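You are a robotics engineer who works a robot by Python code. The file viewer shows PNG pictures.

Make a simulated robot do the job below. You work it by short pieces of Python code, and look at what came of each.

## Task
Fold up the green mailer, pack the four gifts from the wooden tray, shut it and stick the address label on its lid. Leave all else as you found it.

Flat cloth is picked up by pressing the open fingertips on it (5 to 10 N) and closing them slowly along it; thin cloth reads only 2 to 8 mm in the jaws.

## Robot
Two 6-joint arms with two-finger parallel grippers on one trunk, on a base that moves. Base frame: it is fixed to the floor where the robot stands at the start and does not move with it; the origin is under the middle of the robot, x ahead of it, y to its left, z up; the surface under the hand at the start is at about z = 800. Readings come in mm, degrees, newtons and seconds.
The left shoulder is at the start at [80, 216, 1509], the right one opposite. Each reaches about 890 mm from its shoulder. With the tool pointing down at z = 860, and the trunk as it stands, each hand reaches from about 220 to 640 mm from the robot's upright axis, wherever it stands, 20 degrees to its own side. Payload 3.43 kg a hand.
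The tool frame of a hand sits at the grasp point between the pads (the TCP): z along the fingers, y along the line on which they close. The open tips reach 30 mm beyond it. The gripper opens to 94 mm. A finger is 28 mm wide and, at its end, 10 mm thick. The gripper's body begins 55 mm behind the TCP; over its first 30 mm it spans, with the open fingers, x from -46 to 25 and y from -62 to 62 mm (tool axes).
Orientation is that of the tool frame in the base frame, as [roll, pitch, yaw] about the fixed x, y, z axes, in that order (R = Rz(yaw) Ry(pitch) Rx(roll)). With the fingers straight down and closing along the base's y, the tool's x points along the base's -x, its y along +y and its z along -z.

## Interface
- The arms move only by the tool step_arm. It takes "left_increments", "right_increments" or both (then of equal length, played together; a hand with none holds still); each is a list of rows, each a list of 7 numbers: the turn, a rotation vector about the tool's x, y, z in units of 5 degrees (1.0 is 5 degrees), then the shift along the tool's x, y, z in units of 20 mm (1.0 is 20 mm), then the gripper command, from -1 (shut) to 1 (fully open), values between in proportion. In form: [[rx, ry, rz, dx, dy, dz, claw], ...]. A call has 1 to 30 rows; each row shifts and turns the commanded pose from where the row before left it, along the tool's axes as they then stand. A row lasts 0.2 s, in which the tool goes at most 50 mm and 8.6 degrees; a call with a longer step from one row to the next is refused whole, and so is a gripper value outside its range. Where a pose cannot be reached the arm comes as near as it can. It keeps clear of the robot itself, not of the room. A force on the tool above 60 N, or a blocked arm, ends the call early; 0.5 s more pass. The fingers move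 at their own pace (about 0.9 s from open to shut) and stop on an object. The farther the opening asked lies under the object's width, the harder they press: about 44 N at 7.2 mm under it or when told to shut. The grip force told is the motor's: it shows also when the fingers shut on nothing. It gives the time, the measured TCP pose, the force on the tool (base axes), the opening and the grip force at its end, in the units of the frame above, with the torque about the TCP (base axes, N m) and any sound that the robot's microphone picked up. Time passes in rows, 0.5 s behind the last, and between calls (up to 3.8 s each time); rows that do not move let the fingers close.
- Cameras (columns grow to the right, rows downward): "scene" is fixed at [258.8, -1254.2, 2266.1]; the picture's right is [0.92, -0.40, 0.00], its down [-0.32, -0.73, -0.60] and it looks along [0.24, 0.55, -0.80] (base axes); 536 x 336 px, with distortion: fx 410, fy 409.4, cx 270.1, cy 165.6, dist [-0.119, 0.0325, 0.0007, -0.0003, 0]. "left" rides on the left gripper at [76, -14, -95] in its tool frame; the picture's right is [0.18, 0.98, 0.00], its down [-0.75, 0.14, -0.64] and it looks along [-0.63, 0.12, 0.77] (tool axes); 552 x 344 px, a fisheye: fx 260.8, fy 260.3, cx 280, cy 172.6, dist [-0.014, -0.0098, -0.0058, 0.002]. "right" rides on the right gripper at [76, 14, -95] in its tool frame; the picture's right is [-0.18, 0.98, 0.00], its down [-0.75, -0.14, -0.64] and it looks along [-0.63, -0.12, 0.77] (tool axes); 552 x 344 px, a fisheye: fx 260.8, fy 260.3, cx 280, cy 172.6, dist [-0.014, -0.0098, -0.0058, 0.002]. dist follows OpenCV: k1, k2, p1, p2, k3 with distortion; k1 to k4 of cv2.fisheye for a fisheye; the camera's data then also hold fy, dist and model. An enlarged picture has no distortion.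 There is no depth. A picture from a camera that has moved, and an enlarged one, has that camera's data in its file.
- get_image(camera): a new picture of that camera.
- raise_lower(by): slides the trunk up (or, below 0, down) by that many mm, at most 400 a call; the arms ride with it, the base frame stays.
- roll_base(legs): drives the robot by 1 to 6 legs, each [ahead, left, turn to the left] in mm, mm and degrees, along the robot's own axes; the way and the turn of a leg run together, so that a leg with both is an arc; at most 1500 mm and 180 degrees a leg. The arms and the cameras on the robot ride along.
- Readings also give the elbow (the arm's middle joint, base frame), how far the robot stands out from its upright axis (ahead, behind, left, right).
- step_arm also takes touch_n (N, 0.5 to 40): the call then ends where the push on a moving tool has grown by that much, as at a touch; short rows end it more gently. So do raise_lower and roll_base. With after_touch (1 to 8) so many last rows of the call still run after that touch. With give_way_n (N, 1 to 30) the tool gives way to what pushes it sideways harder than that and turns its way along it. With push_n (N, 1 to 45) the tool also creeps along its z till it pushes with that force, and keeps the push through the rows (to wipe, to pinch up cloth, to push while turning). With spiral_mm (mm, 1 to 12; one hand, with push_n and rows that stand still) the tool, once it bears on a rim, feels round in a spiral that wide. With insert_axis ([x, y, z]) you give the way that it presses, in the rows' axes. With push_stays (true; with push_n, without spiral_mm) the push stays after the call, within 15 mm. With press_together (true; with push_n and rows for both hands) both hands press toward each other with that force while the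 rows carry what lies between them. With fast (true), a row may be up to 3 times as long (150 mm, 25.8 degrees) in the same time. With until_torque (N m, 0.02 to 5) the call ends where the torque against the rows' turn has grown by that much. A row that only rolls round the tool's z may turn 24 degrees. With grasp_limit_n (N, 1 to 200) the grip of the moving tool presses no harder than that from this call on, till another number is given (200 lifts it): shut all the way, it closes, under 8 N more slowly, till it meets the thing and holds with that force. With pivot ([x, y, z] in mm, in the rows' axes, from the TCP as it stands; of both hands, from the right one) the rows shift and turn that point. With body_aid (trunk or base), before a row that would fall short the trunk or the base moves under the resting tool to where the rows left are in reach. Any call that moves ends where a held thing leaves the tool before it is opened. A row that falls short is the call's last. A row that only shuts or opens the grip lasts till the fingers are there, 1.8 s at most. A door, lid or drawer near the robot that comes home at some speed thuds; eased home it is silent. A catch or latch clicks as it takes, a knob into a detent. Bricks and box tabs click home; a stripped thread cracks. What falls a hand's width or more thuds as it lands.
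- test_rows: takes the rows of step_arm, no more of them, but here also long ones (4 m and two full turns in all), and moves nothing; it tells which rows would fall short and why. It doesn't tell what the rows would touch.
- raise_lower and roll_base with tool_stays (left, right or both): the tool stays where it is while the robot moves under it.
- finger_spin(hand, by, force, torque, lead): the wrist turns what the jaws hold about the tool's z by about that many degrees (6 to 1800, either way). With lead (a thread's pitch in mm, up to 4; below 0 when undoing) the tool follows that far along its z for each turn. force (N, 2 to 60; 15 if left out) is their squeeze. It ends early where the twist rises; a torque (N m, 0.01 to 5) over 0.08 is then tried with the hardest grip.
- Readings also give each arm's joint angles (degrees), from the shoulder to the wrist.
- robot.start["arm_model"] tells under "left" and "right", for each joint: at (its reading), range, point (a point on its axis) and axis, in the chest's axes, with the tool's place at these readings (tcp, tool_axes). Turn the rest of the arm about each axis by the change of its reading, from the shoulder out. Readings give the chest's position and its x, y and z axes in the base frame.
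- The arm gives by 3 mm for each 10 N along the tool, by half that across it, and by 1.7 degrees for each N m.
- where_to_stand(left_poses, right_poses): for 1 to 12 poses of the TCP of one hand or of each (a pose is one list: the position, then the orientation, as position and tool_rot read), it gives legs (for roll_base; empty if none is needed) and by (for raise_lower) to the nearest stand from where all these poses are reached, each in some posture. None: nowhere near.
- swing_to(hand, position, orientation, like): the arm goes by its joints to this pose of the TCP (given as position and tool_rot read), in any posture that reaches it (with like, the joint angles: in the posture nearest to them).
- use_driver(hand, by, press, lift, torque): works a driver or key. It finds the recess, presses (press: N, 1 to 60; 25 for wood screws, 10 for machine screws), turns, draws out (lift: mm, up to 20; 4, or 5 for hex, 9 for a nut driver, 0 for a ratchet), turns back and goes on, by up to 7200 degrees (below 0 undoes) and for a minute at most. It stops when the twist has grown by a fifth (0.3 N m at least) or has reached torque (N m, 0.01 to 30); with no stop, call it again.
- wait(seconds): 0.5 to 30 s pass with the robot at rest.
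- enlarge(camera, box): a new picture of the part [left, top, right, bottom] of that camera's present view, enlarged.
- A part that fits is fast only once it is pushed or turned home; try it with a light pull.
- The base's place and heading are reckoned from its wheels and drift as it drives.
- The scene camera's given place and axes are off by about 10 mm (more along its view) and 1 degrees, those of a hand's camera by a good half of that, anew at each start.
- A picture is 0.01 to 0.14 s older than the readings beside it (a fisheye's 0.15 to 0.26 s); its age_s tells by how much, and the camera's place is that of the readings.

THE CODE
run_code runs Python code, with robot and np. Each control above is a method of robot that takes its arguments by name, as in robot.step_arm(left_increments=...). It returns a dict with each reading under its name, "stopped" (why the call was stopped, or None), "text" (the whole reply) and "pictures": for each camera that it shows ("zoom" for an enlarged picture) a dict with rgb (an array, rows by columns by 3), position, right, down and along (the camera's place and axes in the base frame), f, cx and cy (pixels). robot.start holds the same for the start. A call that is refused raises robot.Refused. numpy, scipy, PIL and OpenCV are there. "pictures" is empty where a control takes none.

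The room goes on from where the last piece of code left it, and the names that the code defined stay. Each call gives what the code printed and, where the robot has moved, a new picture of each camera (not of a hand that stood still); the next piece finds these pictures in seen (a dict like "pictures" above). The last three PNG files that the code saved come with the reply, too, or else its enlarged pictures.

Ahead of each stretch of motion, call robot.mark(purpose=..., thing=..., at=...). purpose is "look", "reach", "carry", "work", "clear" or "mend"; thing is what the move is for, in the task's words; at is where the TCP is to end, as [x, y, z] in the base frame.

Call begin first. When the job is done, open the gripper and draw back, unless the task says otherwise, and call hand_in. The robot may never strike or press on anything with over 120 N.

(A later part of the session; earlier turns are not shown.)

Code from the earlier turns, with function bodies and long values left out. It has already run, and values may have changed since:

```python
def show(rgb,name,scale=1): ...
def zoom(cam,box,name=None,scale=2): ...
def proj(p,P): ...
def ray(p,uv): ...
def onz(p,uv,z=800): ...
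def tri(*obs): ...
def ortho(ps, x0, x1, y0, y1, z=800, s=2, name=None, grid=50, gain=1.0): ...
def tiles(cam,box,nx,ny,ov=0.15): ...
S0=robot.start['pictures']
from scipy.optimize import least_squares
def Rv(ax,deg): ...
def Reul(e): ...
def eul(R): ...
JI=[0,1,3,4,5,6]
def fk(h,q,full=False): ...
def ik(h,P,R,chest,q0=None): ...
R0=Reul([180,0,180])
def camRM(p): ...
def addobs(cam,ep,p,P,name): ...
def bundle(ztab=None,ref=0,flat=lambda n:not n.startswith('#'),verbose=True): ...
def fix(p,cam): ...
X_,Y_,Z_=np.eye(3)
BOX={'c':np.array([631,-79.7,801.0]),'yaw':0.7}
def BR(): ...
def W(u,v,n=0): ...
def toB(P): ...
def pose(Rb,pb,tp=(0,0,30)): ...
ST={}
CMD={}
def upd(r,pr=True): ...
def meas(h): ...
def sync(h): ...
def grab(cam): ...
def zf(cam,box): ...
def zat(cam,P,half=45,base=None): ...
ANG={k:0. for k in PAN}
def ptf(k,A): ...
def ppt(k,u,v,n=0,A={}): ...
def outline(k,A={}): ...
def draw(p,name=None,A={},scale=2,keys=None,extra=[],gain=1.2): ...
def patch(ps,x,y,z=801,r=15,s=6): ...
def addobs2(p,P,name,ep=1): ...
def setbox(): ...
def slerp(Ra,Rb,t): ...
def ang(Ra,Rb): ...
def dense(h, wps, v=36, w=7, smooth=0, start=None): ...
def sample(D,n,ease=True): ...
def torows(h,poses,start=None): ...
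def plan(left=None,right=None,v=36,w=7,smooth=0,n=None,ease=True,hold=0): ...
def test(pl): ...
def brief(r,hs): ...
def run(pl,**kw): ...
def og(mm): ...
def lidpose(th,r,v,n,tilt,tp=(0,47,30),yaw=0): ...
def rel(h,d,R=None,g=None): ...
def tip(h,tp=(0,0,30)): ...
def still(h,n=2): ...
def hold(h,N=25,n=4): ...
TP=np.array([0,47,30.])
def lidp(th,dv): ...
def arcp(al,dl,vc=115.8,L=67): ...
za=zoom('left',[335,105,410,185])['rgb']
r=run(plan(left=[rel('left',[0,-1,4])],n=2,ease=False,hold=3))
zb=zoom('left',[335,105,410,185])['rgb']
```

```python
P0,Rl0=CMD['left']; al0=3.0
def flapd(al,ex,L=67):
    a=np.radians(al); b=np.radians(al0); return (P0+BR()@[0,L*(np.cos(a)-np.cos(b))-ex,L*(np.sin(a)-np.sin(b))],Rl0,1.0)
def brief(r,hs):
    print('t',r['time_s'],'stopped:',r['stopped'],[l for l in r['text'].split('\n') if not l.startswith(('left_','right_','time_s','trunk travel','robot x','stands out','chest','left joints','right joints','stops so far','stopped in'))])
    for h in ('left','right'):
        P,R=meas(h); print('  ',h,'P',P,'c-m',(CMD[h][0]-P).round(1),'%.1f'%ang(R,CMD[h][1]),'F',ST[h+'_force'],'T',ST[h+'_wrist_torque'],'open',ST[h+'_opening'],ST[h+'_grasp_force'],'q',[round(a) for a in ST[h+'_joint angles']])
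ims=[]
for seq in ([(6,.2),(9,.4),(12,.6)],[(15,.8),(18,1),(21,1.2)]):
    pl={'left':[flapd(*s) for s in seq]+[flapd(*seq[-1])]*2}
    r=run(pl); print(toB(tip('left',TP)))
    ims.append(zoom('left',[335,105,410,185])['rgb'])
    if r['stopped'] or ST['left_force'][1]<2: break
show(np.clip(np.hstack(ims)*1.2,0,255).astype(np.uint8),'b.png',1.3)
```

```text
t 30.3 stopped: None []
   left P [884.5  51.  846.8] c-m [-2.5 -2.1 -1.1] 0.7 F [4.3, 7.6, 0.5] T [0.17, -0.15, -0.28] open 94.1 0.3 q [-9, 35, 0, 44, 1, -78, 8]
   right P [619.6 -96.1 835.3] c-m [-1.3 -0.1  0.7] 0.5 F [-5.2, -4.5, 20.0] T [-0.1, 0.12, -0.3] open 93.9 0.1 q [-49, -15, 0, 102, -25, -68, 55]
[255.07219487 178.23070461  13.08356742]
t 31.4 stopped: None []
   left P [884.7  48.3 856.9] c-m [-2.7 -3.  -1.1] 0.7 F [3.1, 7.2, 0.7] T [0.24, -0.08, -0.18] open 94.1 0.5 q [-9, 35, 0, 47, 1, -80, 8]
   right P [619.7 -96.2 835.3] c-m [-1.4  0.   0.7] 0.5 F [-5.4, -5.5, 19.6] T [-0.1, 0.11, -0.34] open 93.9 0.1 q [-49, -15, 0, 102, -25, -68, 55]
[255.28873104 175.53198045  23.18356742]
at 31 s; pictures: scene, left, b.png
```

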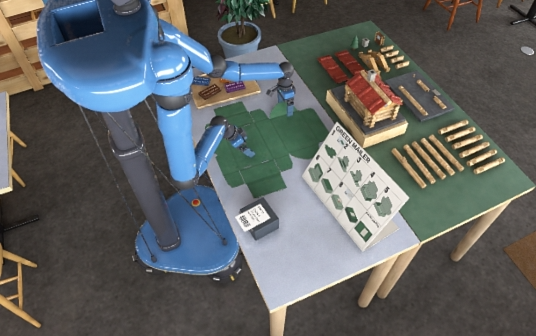

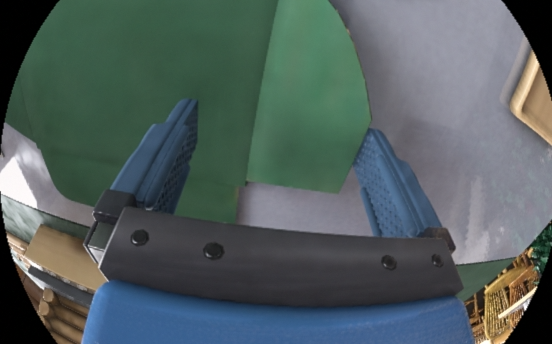

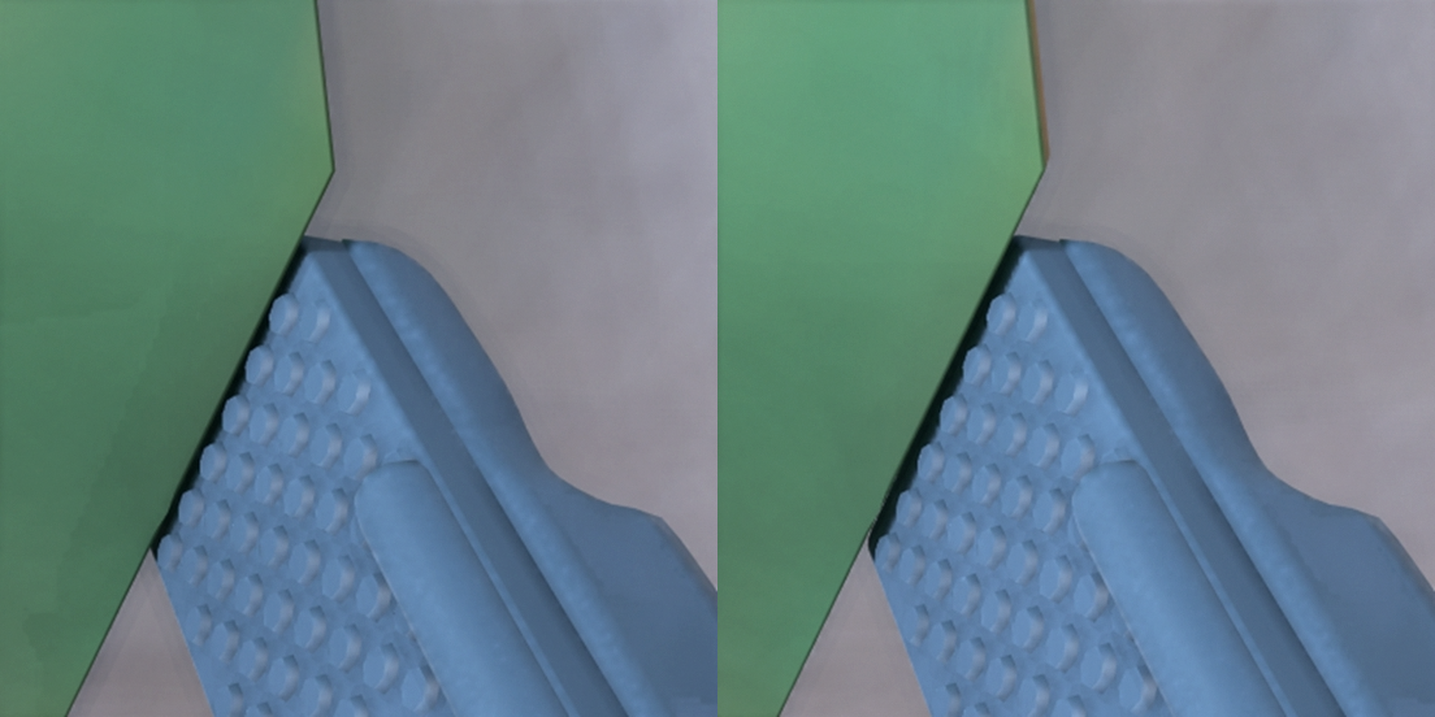

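```python
def flapd2(al,rad):
    p=flapd(al,1.2); a=np.radians(al); return (p[0]-rad*(BR()@[0,np.cos(a),np.sin(a)]),p[1],1.0)
ims=[]
for seq in ([(24.5,.1),(28,.2),(31.5,.3),(35,.4),(38,.5)],[(41.5,.6),(45,.7),(48.5,.8),(52,.9),(55,1)]):
    pl={'left':[flapd2(*s) for s in seq]+[flapd2(*seq[-1])]*2}
    r=run(pl); print(toB(tip('left',TP)))
    ims.append(zoom('left',[335,105,410,185])['rgb'])
    if r['stopped'] or ST['left_force'][1]<1.5: break
show(np.clip(np.hstack(ims)*1.2,0,255).astype(np.uint8),'b.png',1.3)
```

```text
t 32.9 stopped: None []
   left P [884.9  36.7 875.2] c-m [-3.  -1.5 -2.5] 0.7 F [2.6, 5.8, 1.8] T [0.23, -0.11, -0.19] open 94.1 0.0 q [-10, 34, 0, 51, 1, -84, 10]
   right P [619.7 -96.2 835.3] c-m [-1.4  0.   0.7] 0.5 F [-4.9, -5.5, 18.5] T [-0.09, 0.1, -0.37] open 93.9 0.1 q [-49, -14, 0, 102, -25, -68, 55]
[255.55978771 163.93342329  41.48356742]
t 34.5 stopped: None []
   left P [884.2  20.5 888.6] c-m [-2.4  0.1 -2.7] 0.3 F [0.9, 3.2, 1.1] T [0.1, -0.02, -0.04] open 94.1 0.0 q [-12, 34, 0, 53, 2, -87, 11]
   right P [619.7 -96.2 835.3] c-m [-1.4  0.   0.7] 0.5 F [-4.8, -3.6, 19.7] T [-0.13, 0.1, -0.34] open 93.9 0.1 q [-49, -14, 0, 102, -25, -68, 55]
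[254.63526452 147.62338857  54.72064616]
at 34 s; pictures: scene, left, b.png
```

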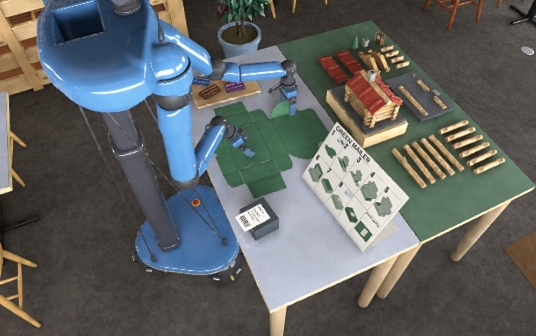

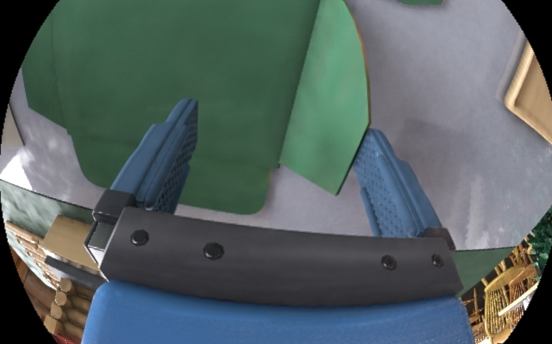

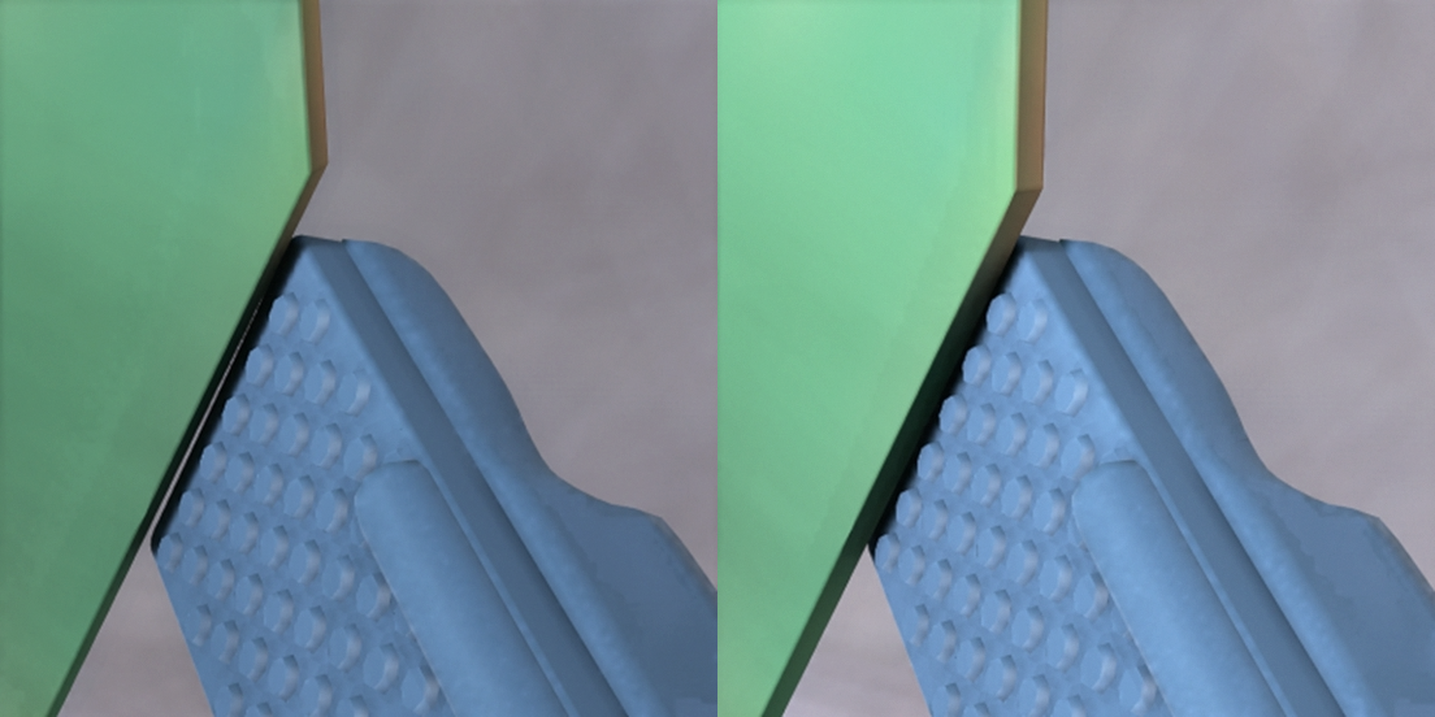

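```python
# blank pose now, from the fingertip's path: crease of the flap
BOX['c']=BOX['c']+[5.5,0,0]; BOX['yaw']-=0.6
print(W(250,115.8), toB(tip('left',TP)))
def flappose(al,rad,u=252,off=0,tilt=None,tp=(0,0,30),A={}):
    Rl,tl=ptf('lid',A); a=np.radians(al); t=90-al if tilt is None else tilt
    pb=np.array([u,115.3+rad*np.cos(a)-off*np.sin(a),-1.25+rad*np.sin(a)+off*np.cos(a)])
    return pose(Rl@Rv(X_,-t)@R0,Rl@pb+tl,tp)
w1=flappose(46,69,tilt=15,tp=TP); w2=flappose(33,74,tilt=32,tp=TP); w3=flappose(35,80)
pl=plan(left=[w1+(1.,),w2+(0.6,),w3+(og(30),)],v=16,w=6,smooth=10,hold=2)
print([toB(p[0]+p[1]@[0,47*(p[2]+1)/2,30]).round() for p in pl['left']]); test(pl)
```

```text
[886.80917272  32.15794435 802.49943946] [247.57618003 150.19049548  54.72064616]
[array([247., 153.,  51.]), array([249., 159.,  49.]), array([252., 163.,  48.]), array([252., 165.,  46.]), array([252., 167.,  44.]), array([252., 170.,  43.]), array([252., 173.,  39.]), array([252., 177.,  36.]), array([252., 182.,  34.]), array([252., 187.,  33.]), array([252., 189.,  32.]), array([252., 189.,  32.]), array([252., 189.,  32.])]
13 rows: left hand would fall short: row 9, 10, 11 (row 9: the arm is stretched; short by 12.0 mm and 4.0 degrees; the last pose is in reach with the trunk moved by -200.0 mm; with body_aid the robot looks for a place from which the rows are in reach)
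at 34 s; pictures: scene
```

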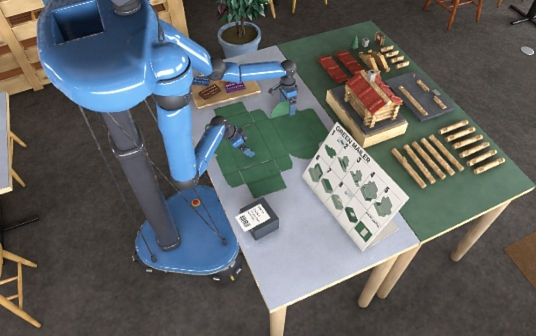

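```python
def flappose(al,rad,u=245,off=0,tilt=None,tp=(0,0,30),A={},phi=0):
    Rl,tl=ptf('lid',A); a=np.radians(al); t=90-al if tilt is None else tilt
    pb=np.array([u,115.3+rad*np.cos(a)-off*np.sin(a),-1.25+rad*np.sin(a)+off*np.cos(a)])
    return pose(Rl@Rv(X_,-t)@R0@Rv(Y_,-phi),Rl@pb+tl,tp)
def qnow(h): return [ST[h+'_joint angles'][i] for i in JI]
def chest(): return np.array(ST['chest position'])
def iks(h,poses,dz=0,dx=0,dy=0):
    q=qnow(h); out=[]
    for p in poses:
        q,e,mg=ik(h,p[0],p[1],chest()+[dx,dy,dz],q); out.append((np.round(q).astype(int).tolist(),round(e,1)))
    return out
for phi in (0,8,15):
  for dz in (0,-50,-80):
    ps=[flappose(40,78,phi=phi),flappose(40,35,phi=phi),flappose(25,35,phi=phi,A={'back':30}),flappose(0,35,phi=phi,A={'back':80,'lid':-15}),flappose(-20,35,phi=phi,A={'back':112,'lid':-55}),flappose(-20,35,phi=phi,A={'back':90,'lid':-55})]
    o=iks('left',ps,dz); print(phi,dz,[(a[2],a[4],e) for a,e in o], 'wrist',[(p[0]-205*p[1][:,2]).round().tolist() for p in ps[3:]] if dz==0 else '')
print(flappose(40,35,phi=15)[1].round(2))
```

```text
0 0 [(12, -78, 10.9), (12, -73, 19.2), (46, -87, 0.0), (46, -110, 0.0), (4, -115, 33.1), (12, -111, 67.0)] wrist [[773.0, 304.0, 958.0], [819.0, 287.0, 897.0], [847.0, 286.0, 853.0]]
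0 -50 [(35, -91, 0.0), (25, -83, 0.0), (62, -92, 0.0), (62, -111, 0.0), (43, -115, 44.3), (12, -115, 41.0)] wrist 
0 -80 [(46, -97, 0.0), (41, -91, 0.0), (69, -94, 0.0), (70, -112, 0.0), (55, -115, 44.1), (5, -115, 30.2)] wrist 
8 0 [(31, -80, 0.0), (12, -69, 2.1), (50, -83, 0.0), (38, -110, 0.0), (6, -115, 39.7), (12, -109, 63.8)] wrist [[759.0, 302.0, 928.0], [801.0, 285.0, 870.0], [820.0, 284.0, 835.0]]
8 -50 [(52, -89, 0.0), (46, -83, 0.0), (65, -86, 0.0), (58, -110, 0.0), (41, -115, 39.2), (12, -114, 36.7)] wrist 
8 -80 [(59, -93, 0.0), (55, -87, 0.0), (72, -88, 0.0), (66, -109, 0.0), (52, -115, 35.9), (15, -115, 22.6)] wrist 
15 0 [(46, -77, 0.0), (37, -70, 0.0), (53, -79, 0.0), (28, -110, 0.0), (10, -115, 44.6), (12, -108, 60.5)] wrist [[747.0, 296.0, 902.0], [783.0, 280.0, 847.0], [796.0, 279.0, 820.0]]
15 -50 [(61, -84, 0.0), (56, -78, 0.0), (68, -81, 0.0), (54, -109, 0.0), (38, -115, 35.3), (12, -113, 32.5)] wrist 
15 -80 [(68, -88, 0.0), (64, -82, 0.0), (75, -82, 0.0), (63, -108, 0.0), (48, -115, 29.4), (14, -115, 16.1)] wrist 
[[-0.97  0.01  0.25]
 [-0.18  0.64 -0.74]
 [-0.17 -0.77 -0.62]]
at 34 s; pictures: none, as the robot has not moved
```

```python
SEQ=[(0,0,40),(30,0,32),(60,0,18),(90,-4,2),(113,-10,-12),(108,-28,10),(100,-44,25),(90,-22,20)]
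for phi,u,dz in ((12,238,0),(15,240,0),(5,240,-45),(0,238,-55)):
    ps=[flappose(40,78,phi=phi,u=u)]+[flappose(f,37,phi=phi,u=u,A={'back':b,'lid':l}) for b,l,f in SEQ]
    o=iks('left',ps,dz); print(phi,u,dz,[(a[2],a[4],e) for a,e in o]); print('    wrist',[(p[0]-205*p[1][:,2]).round().astype(int).tolist() for p in ps[3:]])
SC=grab('scene'); SC0=fix(S0['scene'],'scene'); L0=fix(S0['left'],'left')
zt=zf('scene',[195,58,265,108]); show(zt['rgb'],'a.png',2)
```

```text
12 238 0 [(44, -80, 0.0), (36, -73, 0.0), (66, -76, 0.0), (61, -92, 0.0), (47, -114, 0.0), (57, -115, 48.4), (63, -108, 0.0), (83, -88, 0.0), (74, -94, 0.0)]
    wrist [[705, 289, 938], [715, 301, 912], [739, 295, 917], [659, 298, 915], [633, 278, 967], [650, 286, 943]]
15 240 0 [(48, -78, 0.0), (40, -71, 0.0), (66, -74, 0.0), (59, -92, 0.0), (43, -115, 0.4), (56, -115, 52.9), (60, -108, 0.0), (82, -87, 0.0), (72, -94, 0.0)]
    wrist [[701, 286, 929], [715, 298, 902], [741, 292, 908], [658, 295, 905], [629, 275, 958], [647, 284, 933]]
5 240 -45 [(47, -90, 0.0), (41, -84, 0.0), (74, -85, 0.0), (77, -94, 0.0), (71, -113, 0.0), (77, -115, 42.4), (82, -107, 0.0), (96, -92, 0.0), (89, -96, 0.0)]
    wrist [[719, 292, 965], [718, 305, 942], [733, 299, 947], [663, 302, 945], [649, 281, 993], [660, 290, 972]]
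0 238 -55 [(42, -94, 0.0), (35, -87, 0.0), (75, -90, 0.0), (80, -97, 0.0), (77, -113, 0.0), (82, -115, 38.5), (87, -108, 0.0), (99, -95, 0.0), (93, -98, 0.0)]
    wrist [[728, 293, 981], [719, 306, 961], [729, 300, 965], [667, 303, 963], [659, 282, 1009], [667, 291, 989]]
at 34 s; pictures: a.png
```

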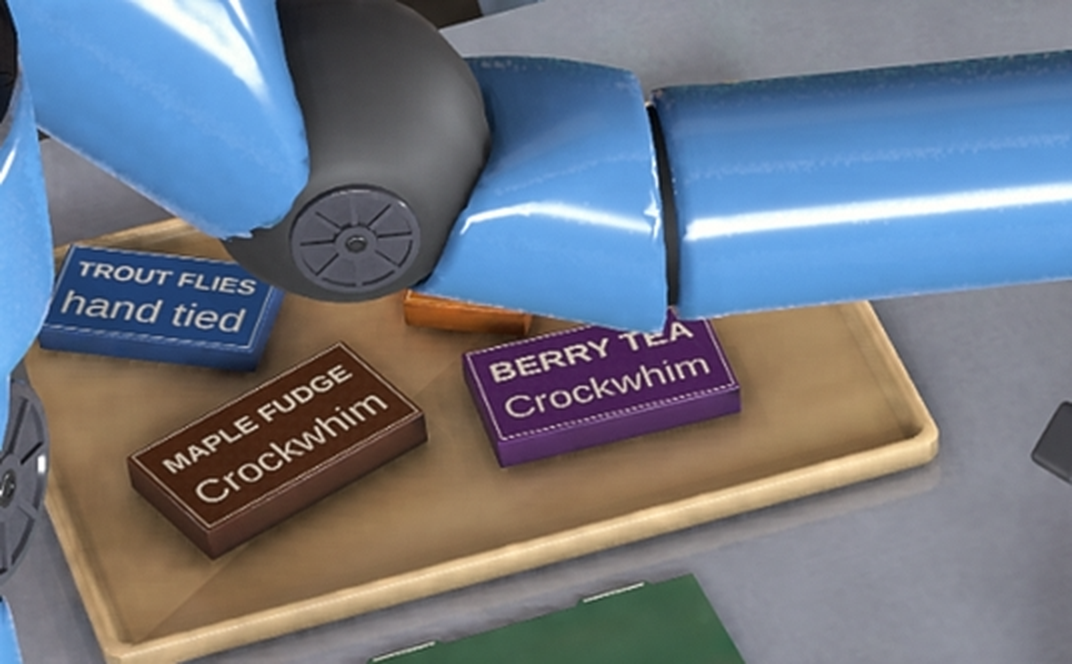

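```python
PH=12; UU=240
w1=flappose(46,69,u=246,tilt=15,tp=TP,phi=2); w2=flappose(33,75,u=243,tilt=32,tp=TP,phi=7); w3=flappose(38,80,u=UU,phi=PH)
pl=plan(left=[w1+(1.,),w2+(0.6,),w3+(og(32),)],v=18,w=7,smooth=10,hold=2)
test(pl)
robot.mark(purpose='reach',thing='green mailer lid flap',at=w3[0].tolist())
r=run(pl)
L2=grab('left'); draw(L2,'a.png',A={'dustL':35},scale=2.5)
draw(zf('scene',[215,70,345,180]),'b.png',A={'dustL':35});
```

```text
12 rows: every row is in reach
t 37.5 stopped: None []
   left P [872.  117.6 870.4] c-m [-0.   0.5 -1.8] 0.2 F [0.9, 0.4, -0.3] T [-0.02, 0.05, -0.01] open 31.6 0.1 q [16, 30, 0, 41, 54, -80, -25]
   right P [619.8 -96.2 835.3] c-m [-1.5  0.   0.7] 0.5 F [-4.9, -1.6, 19.9] T [-0.14, 0.12, -0.31] open 93.9 0.1 q [-49, -14, 0, 102, -25, -68, 55]
at 38 s; pictures: scene, left, a.png, b.png
```

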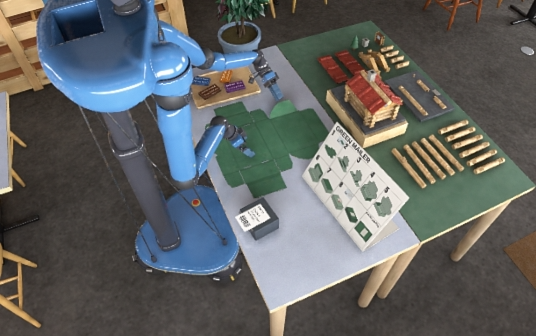

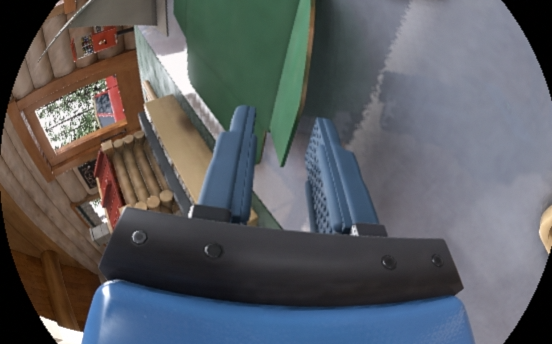

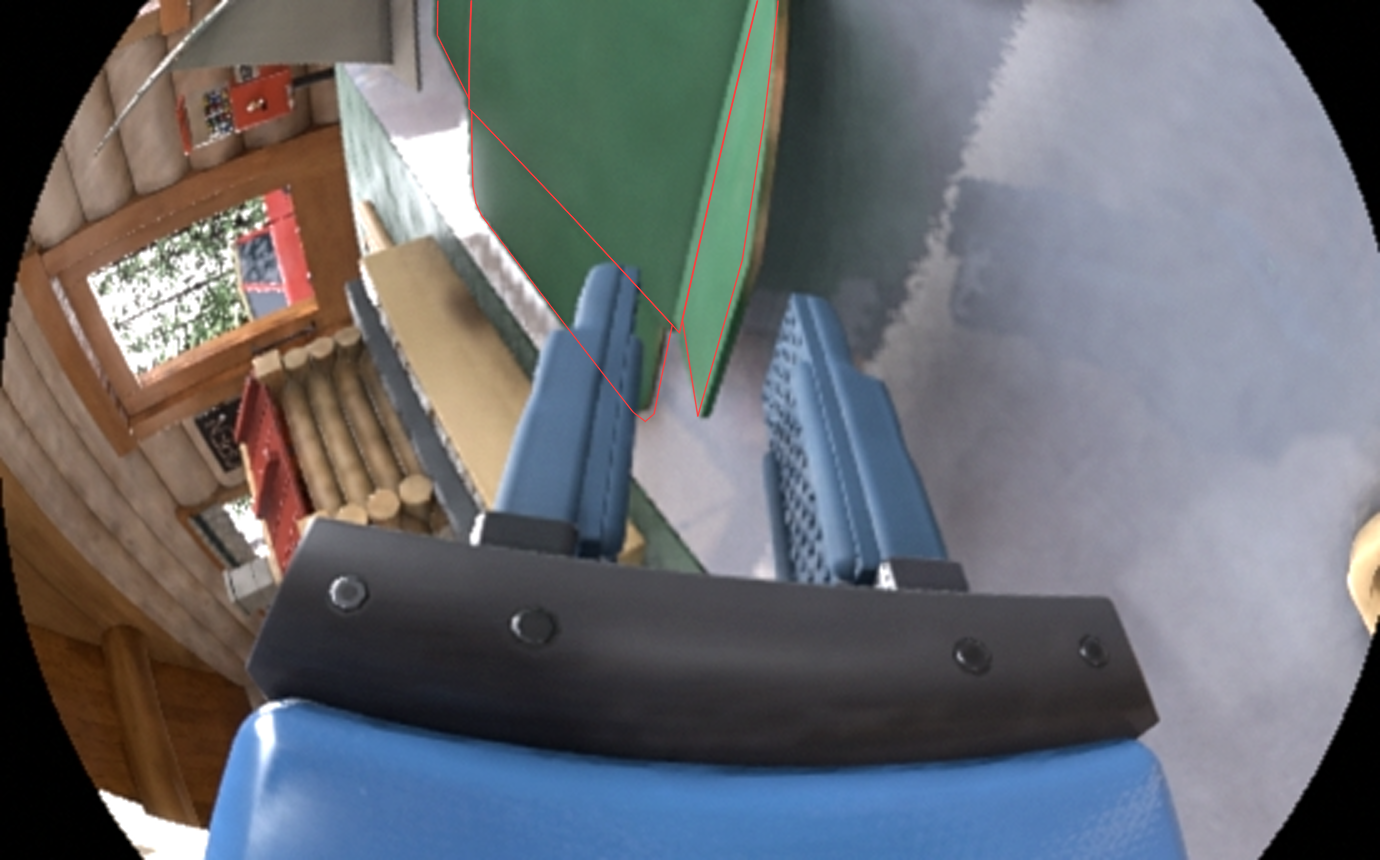

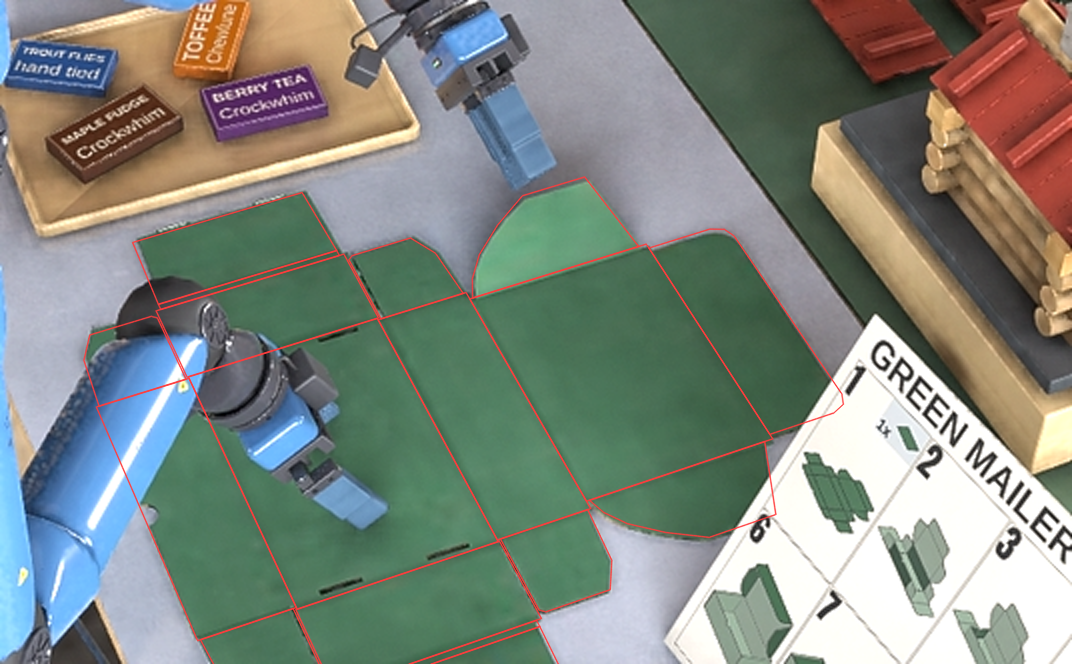

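```python
ANG['dustL']=35
w=flappose(38,36,u=UU+2,phi=PH); w=(w[0]+[0,0,-1],w[1])
pl=plan(left=[w+(og(20),)],n=5)
pl['left']+=[w+(-1.,)]*1
r=run(pl,grasp_limit_n=25)
r=upd(robot.step_arm(left_increments=still('left',2)),False); brief(r,['left'])
```

```text
t 40.3 stopped: None []
   left P [873.1  83.2 842.1] c-m [ 0.3  0.2 -1.6] 0.3 F [0.5, -0.4, 0.1] T [0.0, -0.05, -0.08] open 6.4 32.3 q [12, 34, 0, 28, 57, -72, -31]
   right P [620.5 -97.2 835.5] c-m [-2.2  1.   0.5] 0.6 F [-3.3, -3.8, 21.3] T [-0.16, 0.05, -0.35] open 93.9 0.1 q [-49, -14, 0, 102, -25, -68, 55]
t 40.7 stopped: None []
   left P [873.1  83.2 842.1] c-m [ 0.3  0.2 -1.6] 0.3 F [0.8, -0.3, 0.4] T [0.01, -0.09, -0.07] open 6.4 32.5 q [12, 34, 0, 28, 57, -72, -31]
   right P [620.5 -97.2 835.5] c-m [-2.2  1.   0.5] 0.5 F [-4.0, -4.3, 21.5] T [-0.12, 0.04, -0.34] open 93.9 0.1 q [-49, -14, 0, 102, -25, -68, 55]
at 41 s; pictures: scene, left
```

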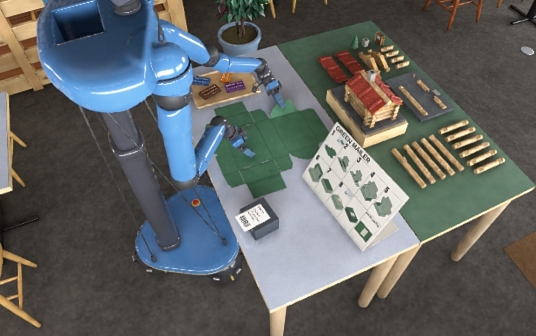

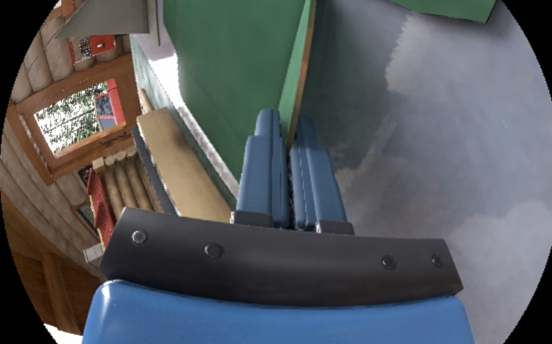

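```python
def wtf(k,A):
    R,t=ptf(k,A); return BR()@R, W(*t)
GRIP={}
def attach(h,k,A):
    P,R=meas(h); Rw,tw=wtf(k,A); GRIP[h]=(k,Rw.T@(P-tw),Rw.T@R,CMD[h][0]-P)
def carried(h,A,d=(0,0,0)):
    k,p,R,o=GRIP[h]; Rw,tw=wtf(k,A); return (Rw@p+tw+o+np.asarray(d,float),Rw@R)
def angpath(h,keys,seq,step=3):
    out=[]
    for a,b in zip(seq[:-1],seq[1:]):
        a=np.array(a,float); b=np.array(b,float); n=max(1,int(np.abs(b-a).max()/step))
        for i in range(1,n+1): out.append(carried(h,dict(zip(keys,a+(b-a)*i/n))))
    return out
KS=('back','lid','dustL')
attach('left','dustL',dict(zip(KS,(0,0,38))))
pl=plan(left=angpath('left',KS,[(0,0,38),(30,0,32),(60,-2,22)]),v=22,w=6,hold=2); test(pl)
robot.mark(purpose='work',thing='green mailer back wall',at=pl['left'][-1][0].tolist())
r=run(pl)
A=dict(zip(KS,(60,-2,22)))
draw(zf('scene',[205,50,345,180]),'b.png',A=A);
```

```text
15 rows: every row is in reach
t 44.6 stopped: None []
   left P [778.2  93.7 949.8] c-m [-0.   0.2 -3.2] 0.2 F [0.5, -0.2, -8.6] T [0.38, -0.14, 0.1] open 6.5 32.7 q [22, 7, 0, 69, 89, -88, -75]
   right P [621.6 -94.8 836. ] c-m [-3.3 -1.4  0. ] 0.6 F [-2.0, -0.5, 22.9] T [-0.14, -0.03, -0.32] open 93.9 0.0 q [-49, -14, 0, 102, -25, -68, 55]
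at 45 s; pictures: scene, left, b.png
```

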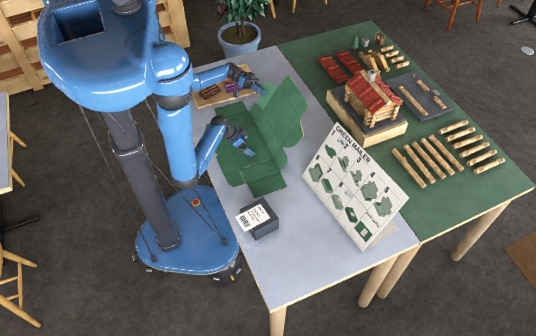

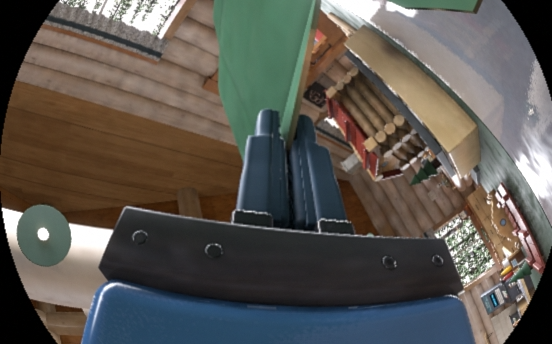

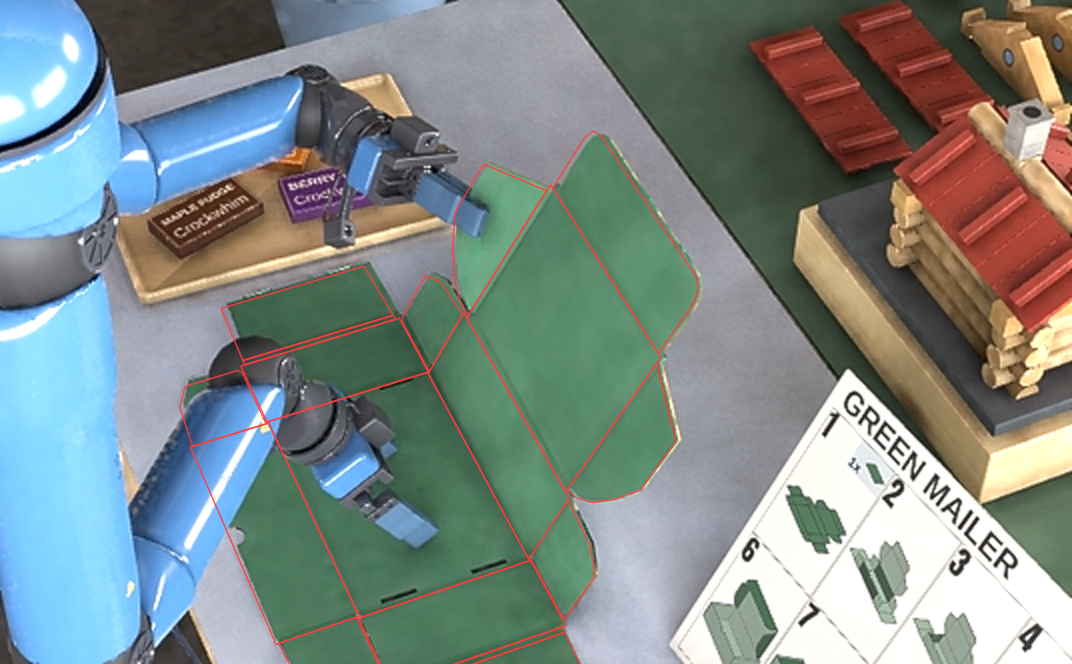

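```python
k,p,R,o=GRIP['left']; GRIP['left']=(k,p,R,o+[0,0,-3.5])
pl=plan(left=angpath('left',KS,[(60,-2,22),(90,-6,8),(116,-14,3)]),v=22,w=6,hold=2); test(pl)
print(iks('left',pl['left'][::2]))
```

```text
13 rows: left hand would fall short: row 9, 10, 11 (row 9: joint 5 at its end (1 is at the shoulder); short by 4.0 mm and 1.0 degrees; the last pose is in reach with the trunk moved by -150.0 mm; with body_aid the robot looks for a place from which the rows are in reach)
[([22, 7, 66, 90, -90, -79], 0.0), ([23, 8, 62, 93, -97, -89], 0.0), ([24, 10, 59, 94, -104, -98], 0.0), ([25, 10, 56, 94, -111, -108], 0.0), ([26, 8, 58, 92, -115, -118], 5.0), ([26, 6, 60, 91, -115, -123], 16.5), ([26, 6, 60, 91, -115, -123], 16.5)]
at 45 s; pictures: scene
```

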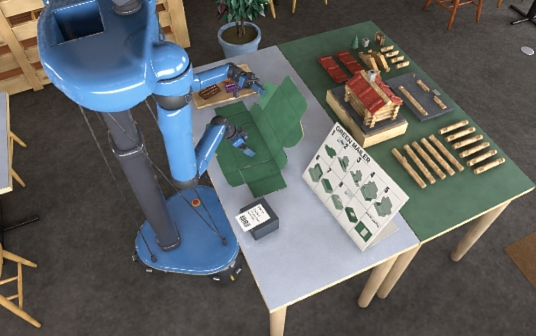

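```python
for b,l in [(65,-2),(75,-4),(90,-6),(90,-25),(100,-25),(116,-14),(116,-30),(116,-45),(116,-55)]:
    o=iks('left',[carried('left',dict(zip(KS,(b,l,f)))) for f in (-8,-4,0,4,8,12)]); print(b,l,[(a[2],a[4],e) for a,e in o])
```

```text
65 -2 [(12, -110, 31.7), (12, -109, 19.9), (12, -107, 8.1), (27, -106, 0.0), (42, -102, 0.0), (51, -99, 0.0)]
75 -4 [(12, -114, 18.7), (12, -113, 7.8), (2, -111, 1.0), (2, -110, 11.9), (2, -109, 22.7), (2, -108, 33.5)]
90 -6 [(36, -115, 21.5), (41, -115, 11.2), (44, -115, 0.7), (50, -112, 0.0), (56, -109, 0.0), (61, -106, 0.0)]
90 -25 [(12, -114, 12.2), (12, -113, 0.8), (36, -111, 0.0), (47, -108, 0.0), (55, -104, 0.0), (62, -101, 0.0)]
100 -25 [(33, -115, 17.1), (39, -115, 6.4), (45, -114, 0.0), (52, -111, 0.0), (59, -108, 0.0), (64, -104, 0.0)]
116 -14 [(58, -115, 39.9), (59, -115, 31.4), (60, -115, 22.9), (60, -115, 14.4), (61, -115, 6.0), (61, -114, 0.0)]
116 -30 [(50, -115, 29.2), (52, -115, 19.2), (54, -115, 9.2), (56, -115, 0.0), (61, -112, 0.0), (65, -109, 0.0)]
116 -45 [(36, -115, 17.6), (41, -115, 6.8), (47, -114, 0.0), (54, -111, 0.0), (61, -108, 0.0), (66, -105, 0.0)]
116 -55 [(6, -115, 5.7), (2, -114, 4.7), (2, -113, 16.2), (2, -112, 27.7), (2, -111, 39.2), (2, -110, 50.6)]
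at 45 s; pictures: none, as the robot has not moved
```

```python
pl=plan(left=angpath('left',KS,[(60,-2,22),(90,-15,9),(105,-30,3),(116,-45,3)]),v=20,w=6,hold=2); test(pl)
r=run(pl)
A=dict(zip(KS,(116,-45,3)))
draw(zf('scene',[205,50,345,180]),'b.png',A=A);
```

```text
10 rows: every row is in reach
t 46.7 stopped: None []
   left P [709.7 102.6 949.7] c-m [-1.6 -3.2 -8.1] 1.6 F [4.2, 7.8, 8.1] T [0.22, -0.55, 0.21] open 6.8 33.8 q [25, 11, 0, 55, 92, -112, -94]
   right P [622.  -94.9 835.3] c-m [-3.7 -1.3  0.7] 0.5 F [-2.3, -1.6, 21.1] T [-0.12, 0.01, -0.09] open 93.9 0.0 q [-49, -14, 0, 102, -25, -68, 55]
at 47 s; pictures: scene, left, b.png
```

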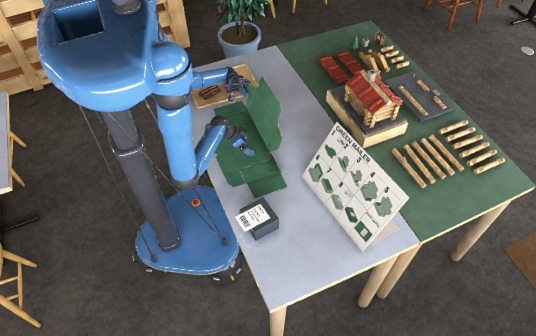

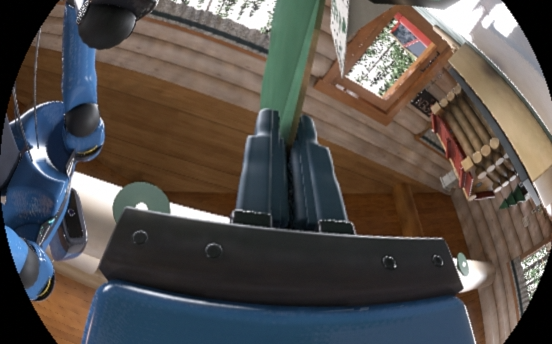

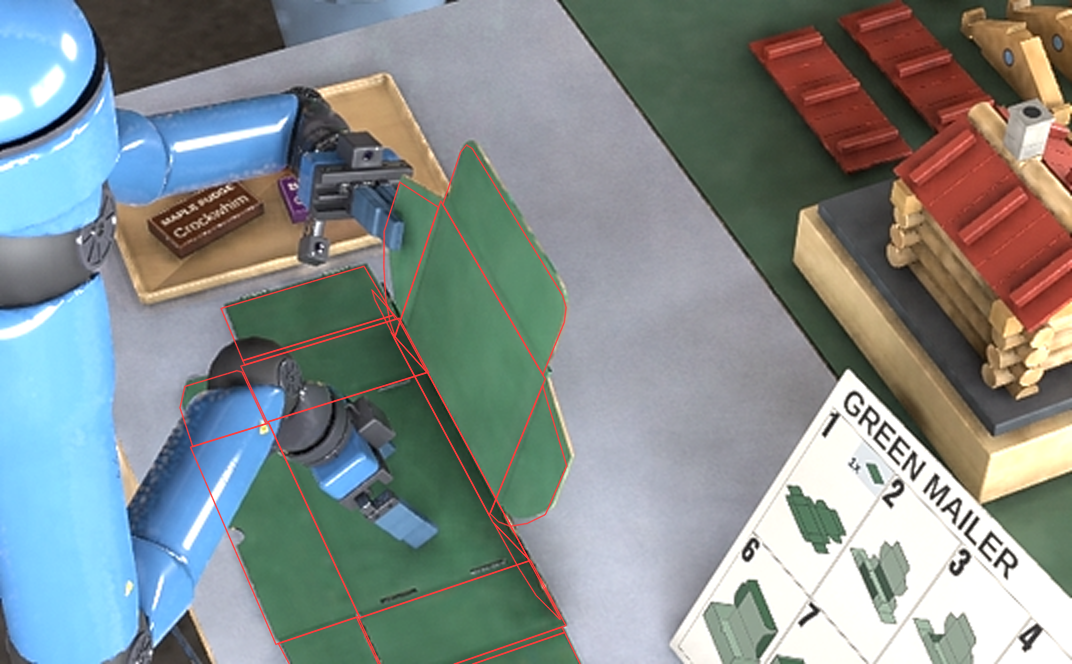

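```python
R2=grab('right'); draw(R2,'a.png',A=A,scale=2.5,keys=['floor','back','earBL','earBR'])
draw(zf('scene',[255,140,305,180]),'b.png',A=A,keys=['floor','back','earBL','earBR'],gain=1.6);
```

```text
at 47 s; pictures: a.png, b.png
```

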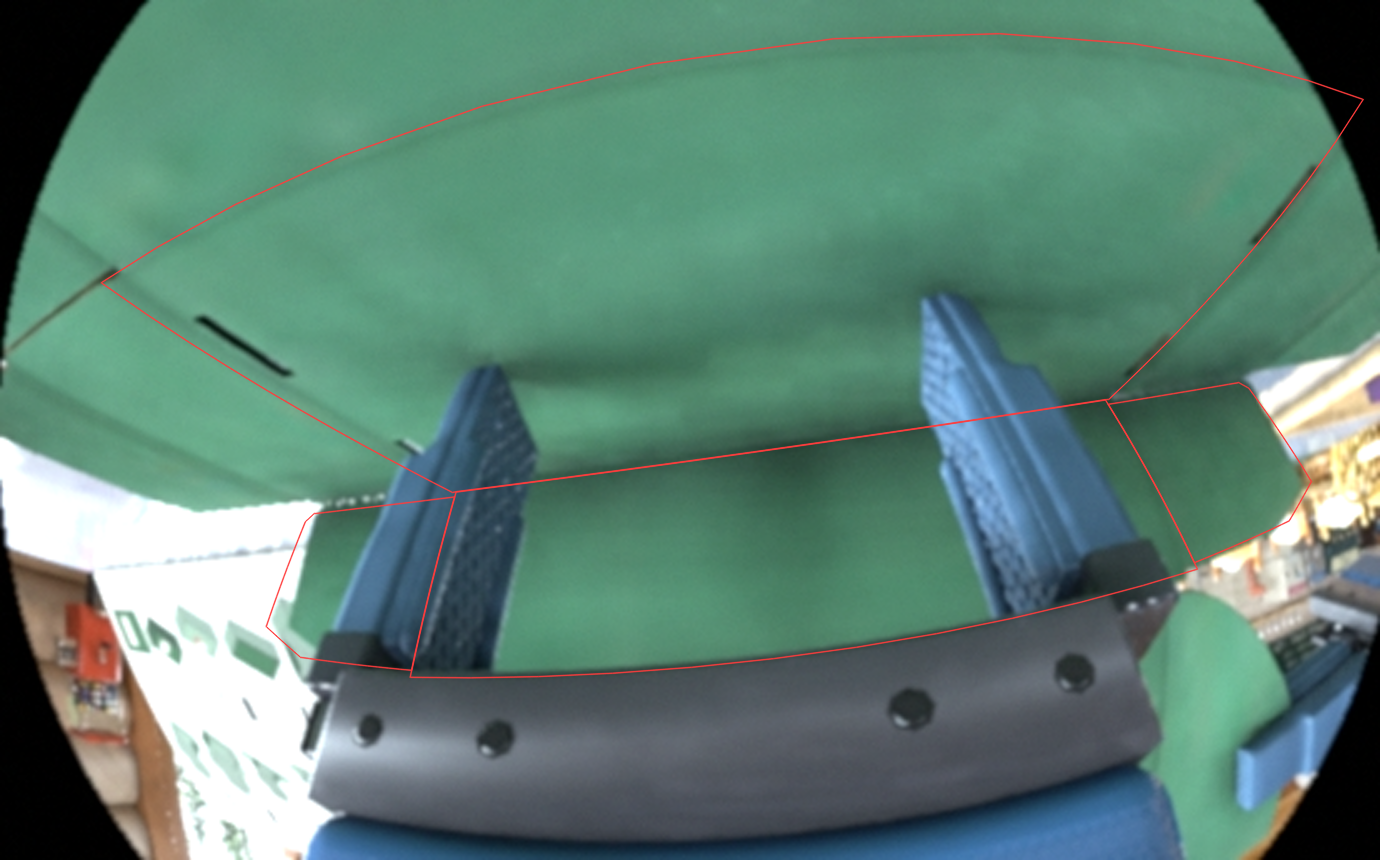

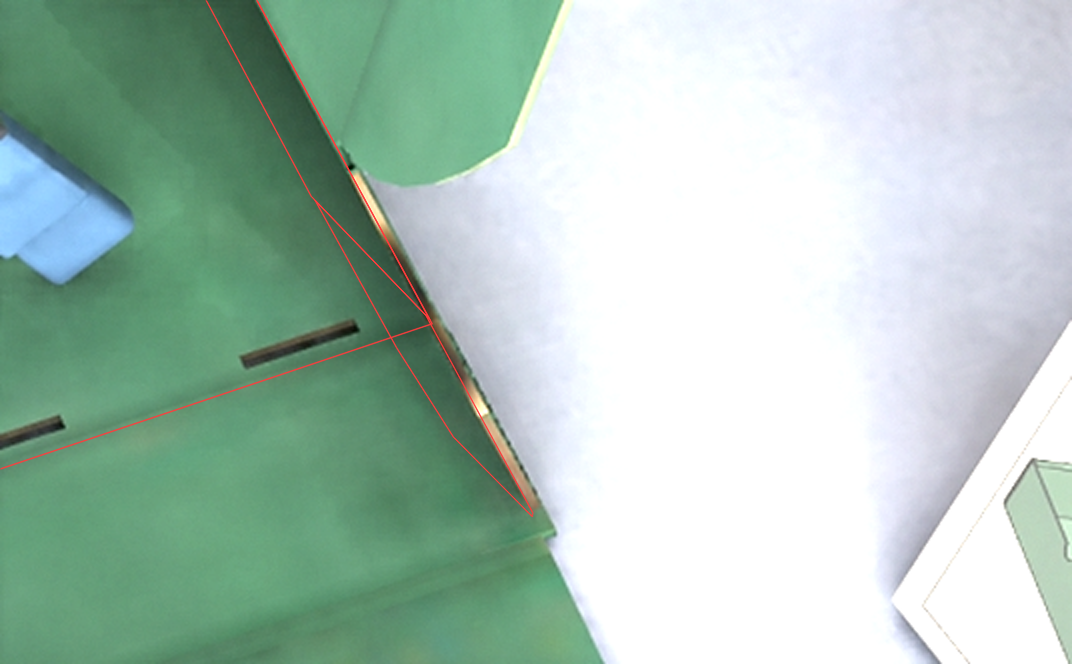

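```python
def fit(obs,keys,box=True,A0=None,apply=False):
    # obs: (picture,(col,row),panel,(u,v,n))
    c0=BOX['c'].copy(); y0=BOX['yaw']; A0=dict(A0 or {}); a0=np.array([A0.get(k,ANG[k]) for k in keys],float)
    def res(x):
        BOX['c']=c0+[x[0],x[1],0]; BOX['yaw']=y0+x[2]; A=dict(A0); A.update(zip(keys,x[3:])); r=[]
        for p,uv,k,q in obs:
            o,d=ray(p,uv); e=ppt(k,*q,A=A)-o; r+=list(e-d*(e@d))
        wt=0.02 if box else 100
        return np.r_[r,x[:3]*wt,(x[3:]-a0)*0.005]
    s=least_squares(res,np.r_[0,0,0,a0]); rr=res(s.x)
    print('box',BOX['c'].round(1),round(BOX['yaw'],2),'angles',dict(zip(keys,s.x[3:].round(1).tolist())),'res',np.linalg.norm(rr[:3*len(obs)].reshape(-1,3),axis=1).round(1))
    A=dict(A0); A.update(zip(keys,s.x[3:]))
    if apply: ANG.update(A)
    else: BOX['c']=c0; BOX['yaw']=y0
    return A
zA=zf('scene',[255,140,305,180])
zB=zf('scene',[235,65,305,165]); show(np.clip(zB['rgb']*1.4,0,255).astype(np.uint8),'a.png',3); print(zB['rgb'].shape)
```

```text
(332, 536, 3)
at 47 s; pictures: a.png
```

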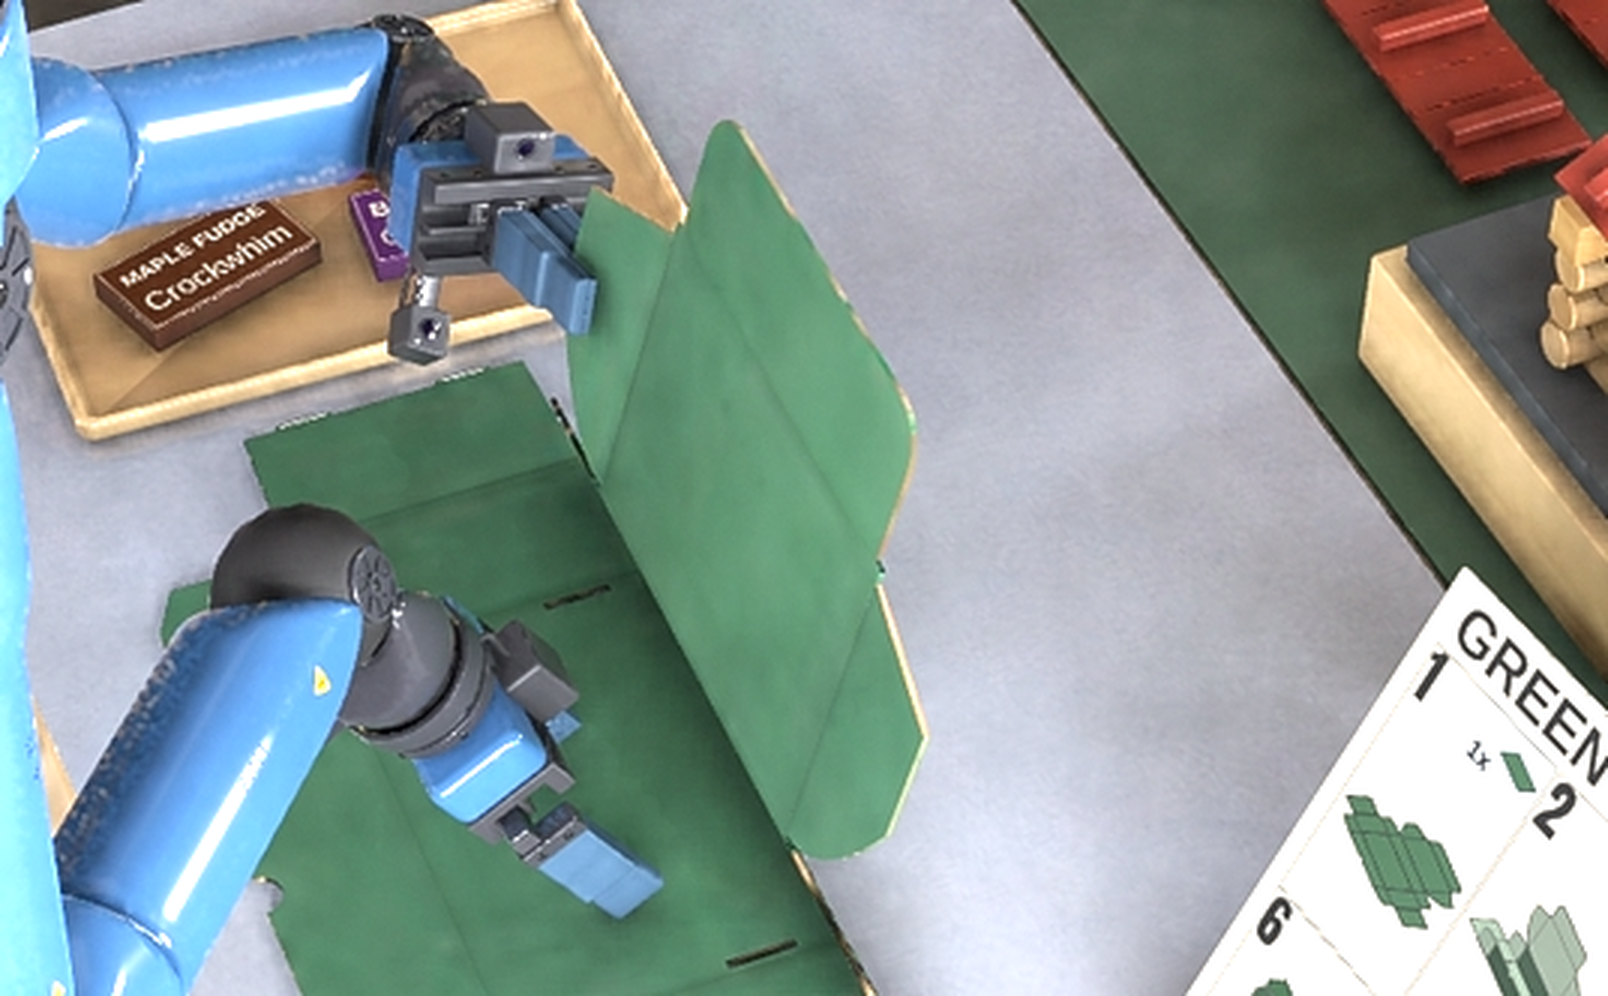

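```python
def px(u,v,s): return ((u+.5)/s-.5,(v+.5)/s-.5)
obs=[(zB,px(577,597,3),'floor',(42.3,118.7,0)),(zB,px(762,953,3),'floor',(42.3,-118.7,0)),(zB,px(246,441,3),'inL',(-74.5,283,0)),(zB,px(523,361,3),'inL',(74.5,283,0)),
(zB,px(877,563,3),'lid',(314,-115,0)),(zB,px(920,739,3),'dustR',(282.5,-182,0)),(zB,px(886,836,3),'dustR',(226,-182,0)),(zB,px(594,191,3),'dustL',(282.5,182,0)),(zB,px(679,227,3),'lid',(314,115,0)),
(zA,px(351,172,2),'back',(156.3,-122,0)),(zA,px(299,344,2),'floor',(42.3,-118.7,0))]
A1=fit(obs,['back','lid','dustL','dustR'],A0=A)
c=carried('left',A1); print(c[0]-GRIP['left'][3],meas('left')[0],ang(c[1],meas('left')[1]))
```

```text
box [638.  -77.4 802.5] -1.26 angles {'back': 108.8, 'lid': -35.1, 'dustL': 5.9, 'dustR': 1.1} res [0.6 0.9 1.  0.7 3.7 0.9 0.7 2.6 3.  1.1 0.5]
[709.88331925  98.96402465 952.29020671] [709.7 102.6 949.7] 2.857293541463793
at 47 s; pictures: none, as the robot has not moved
```

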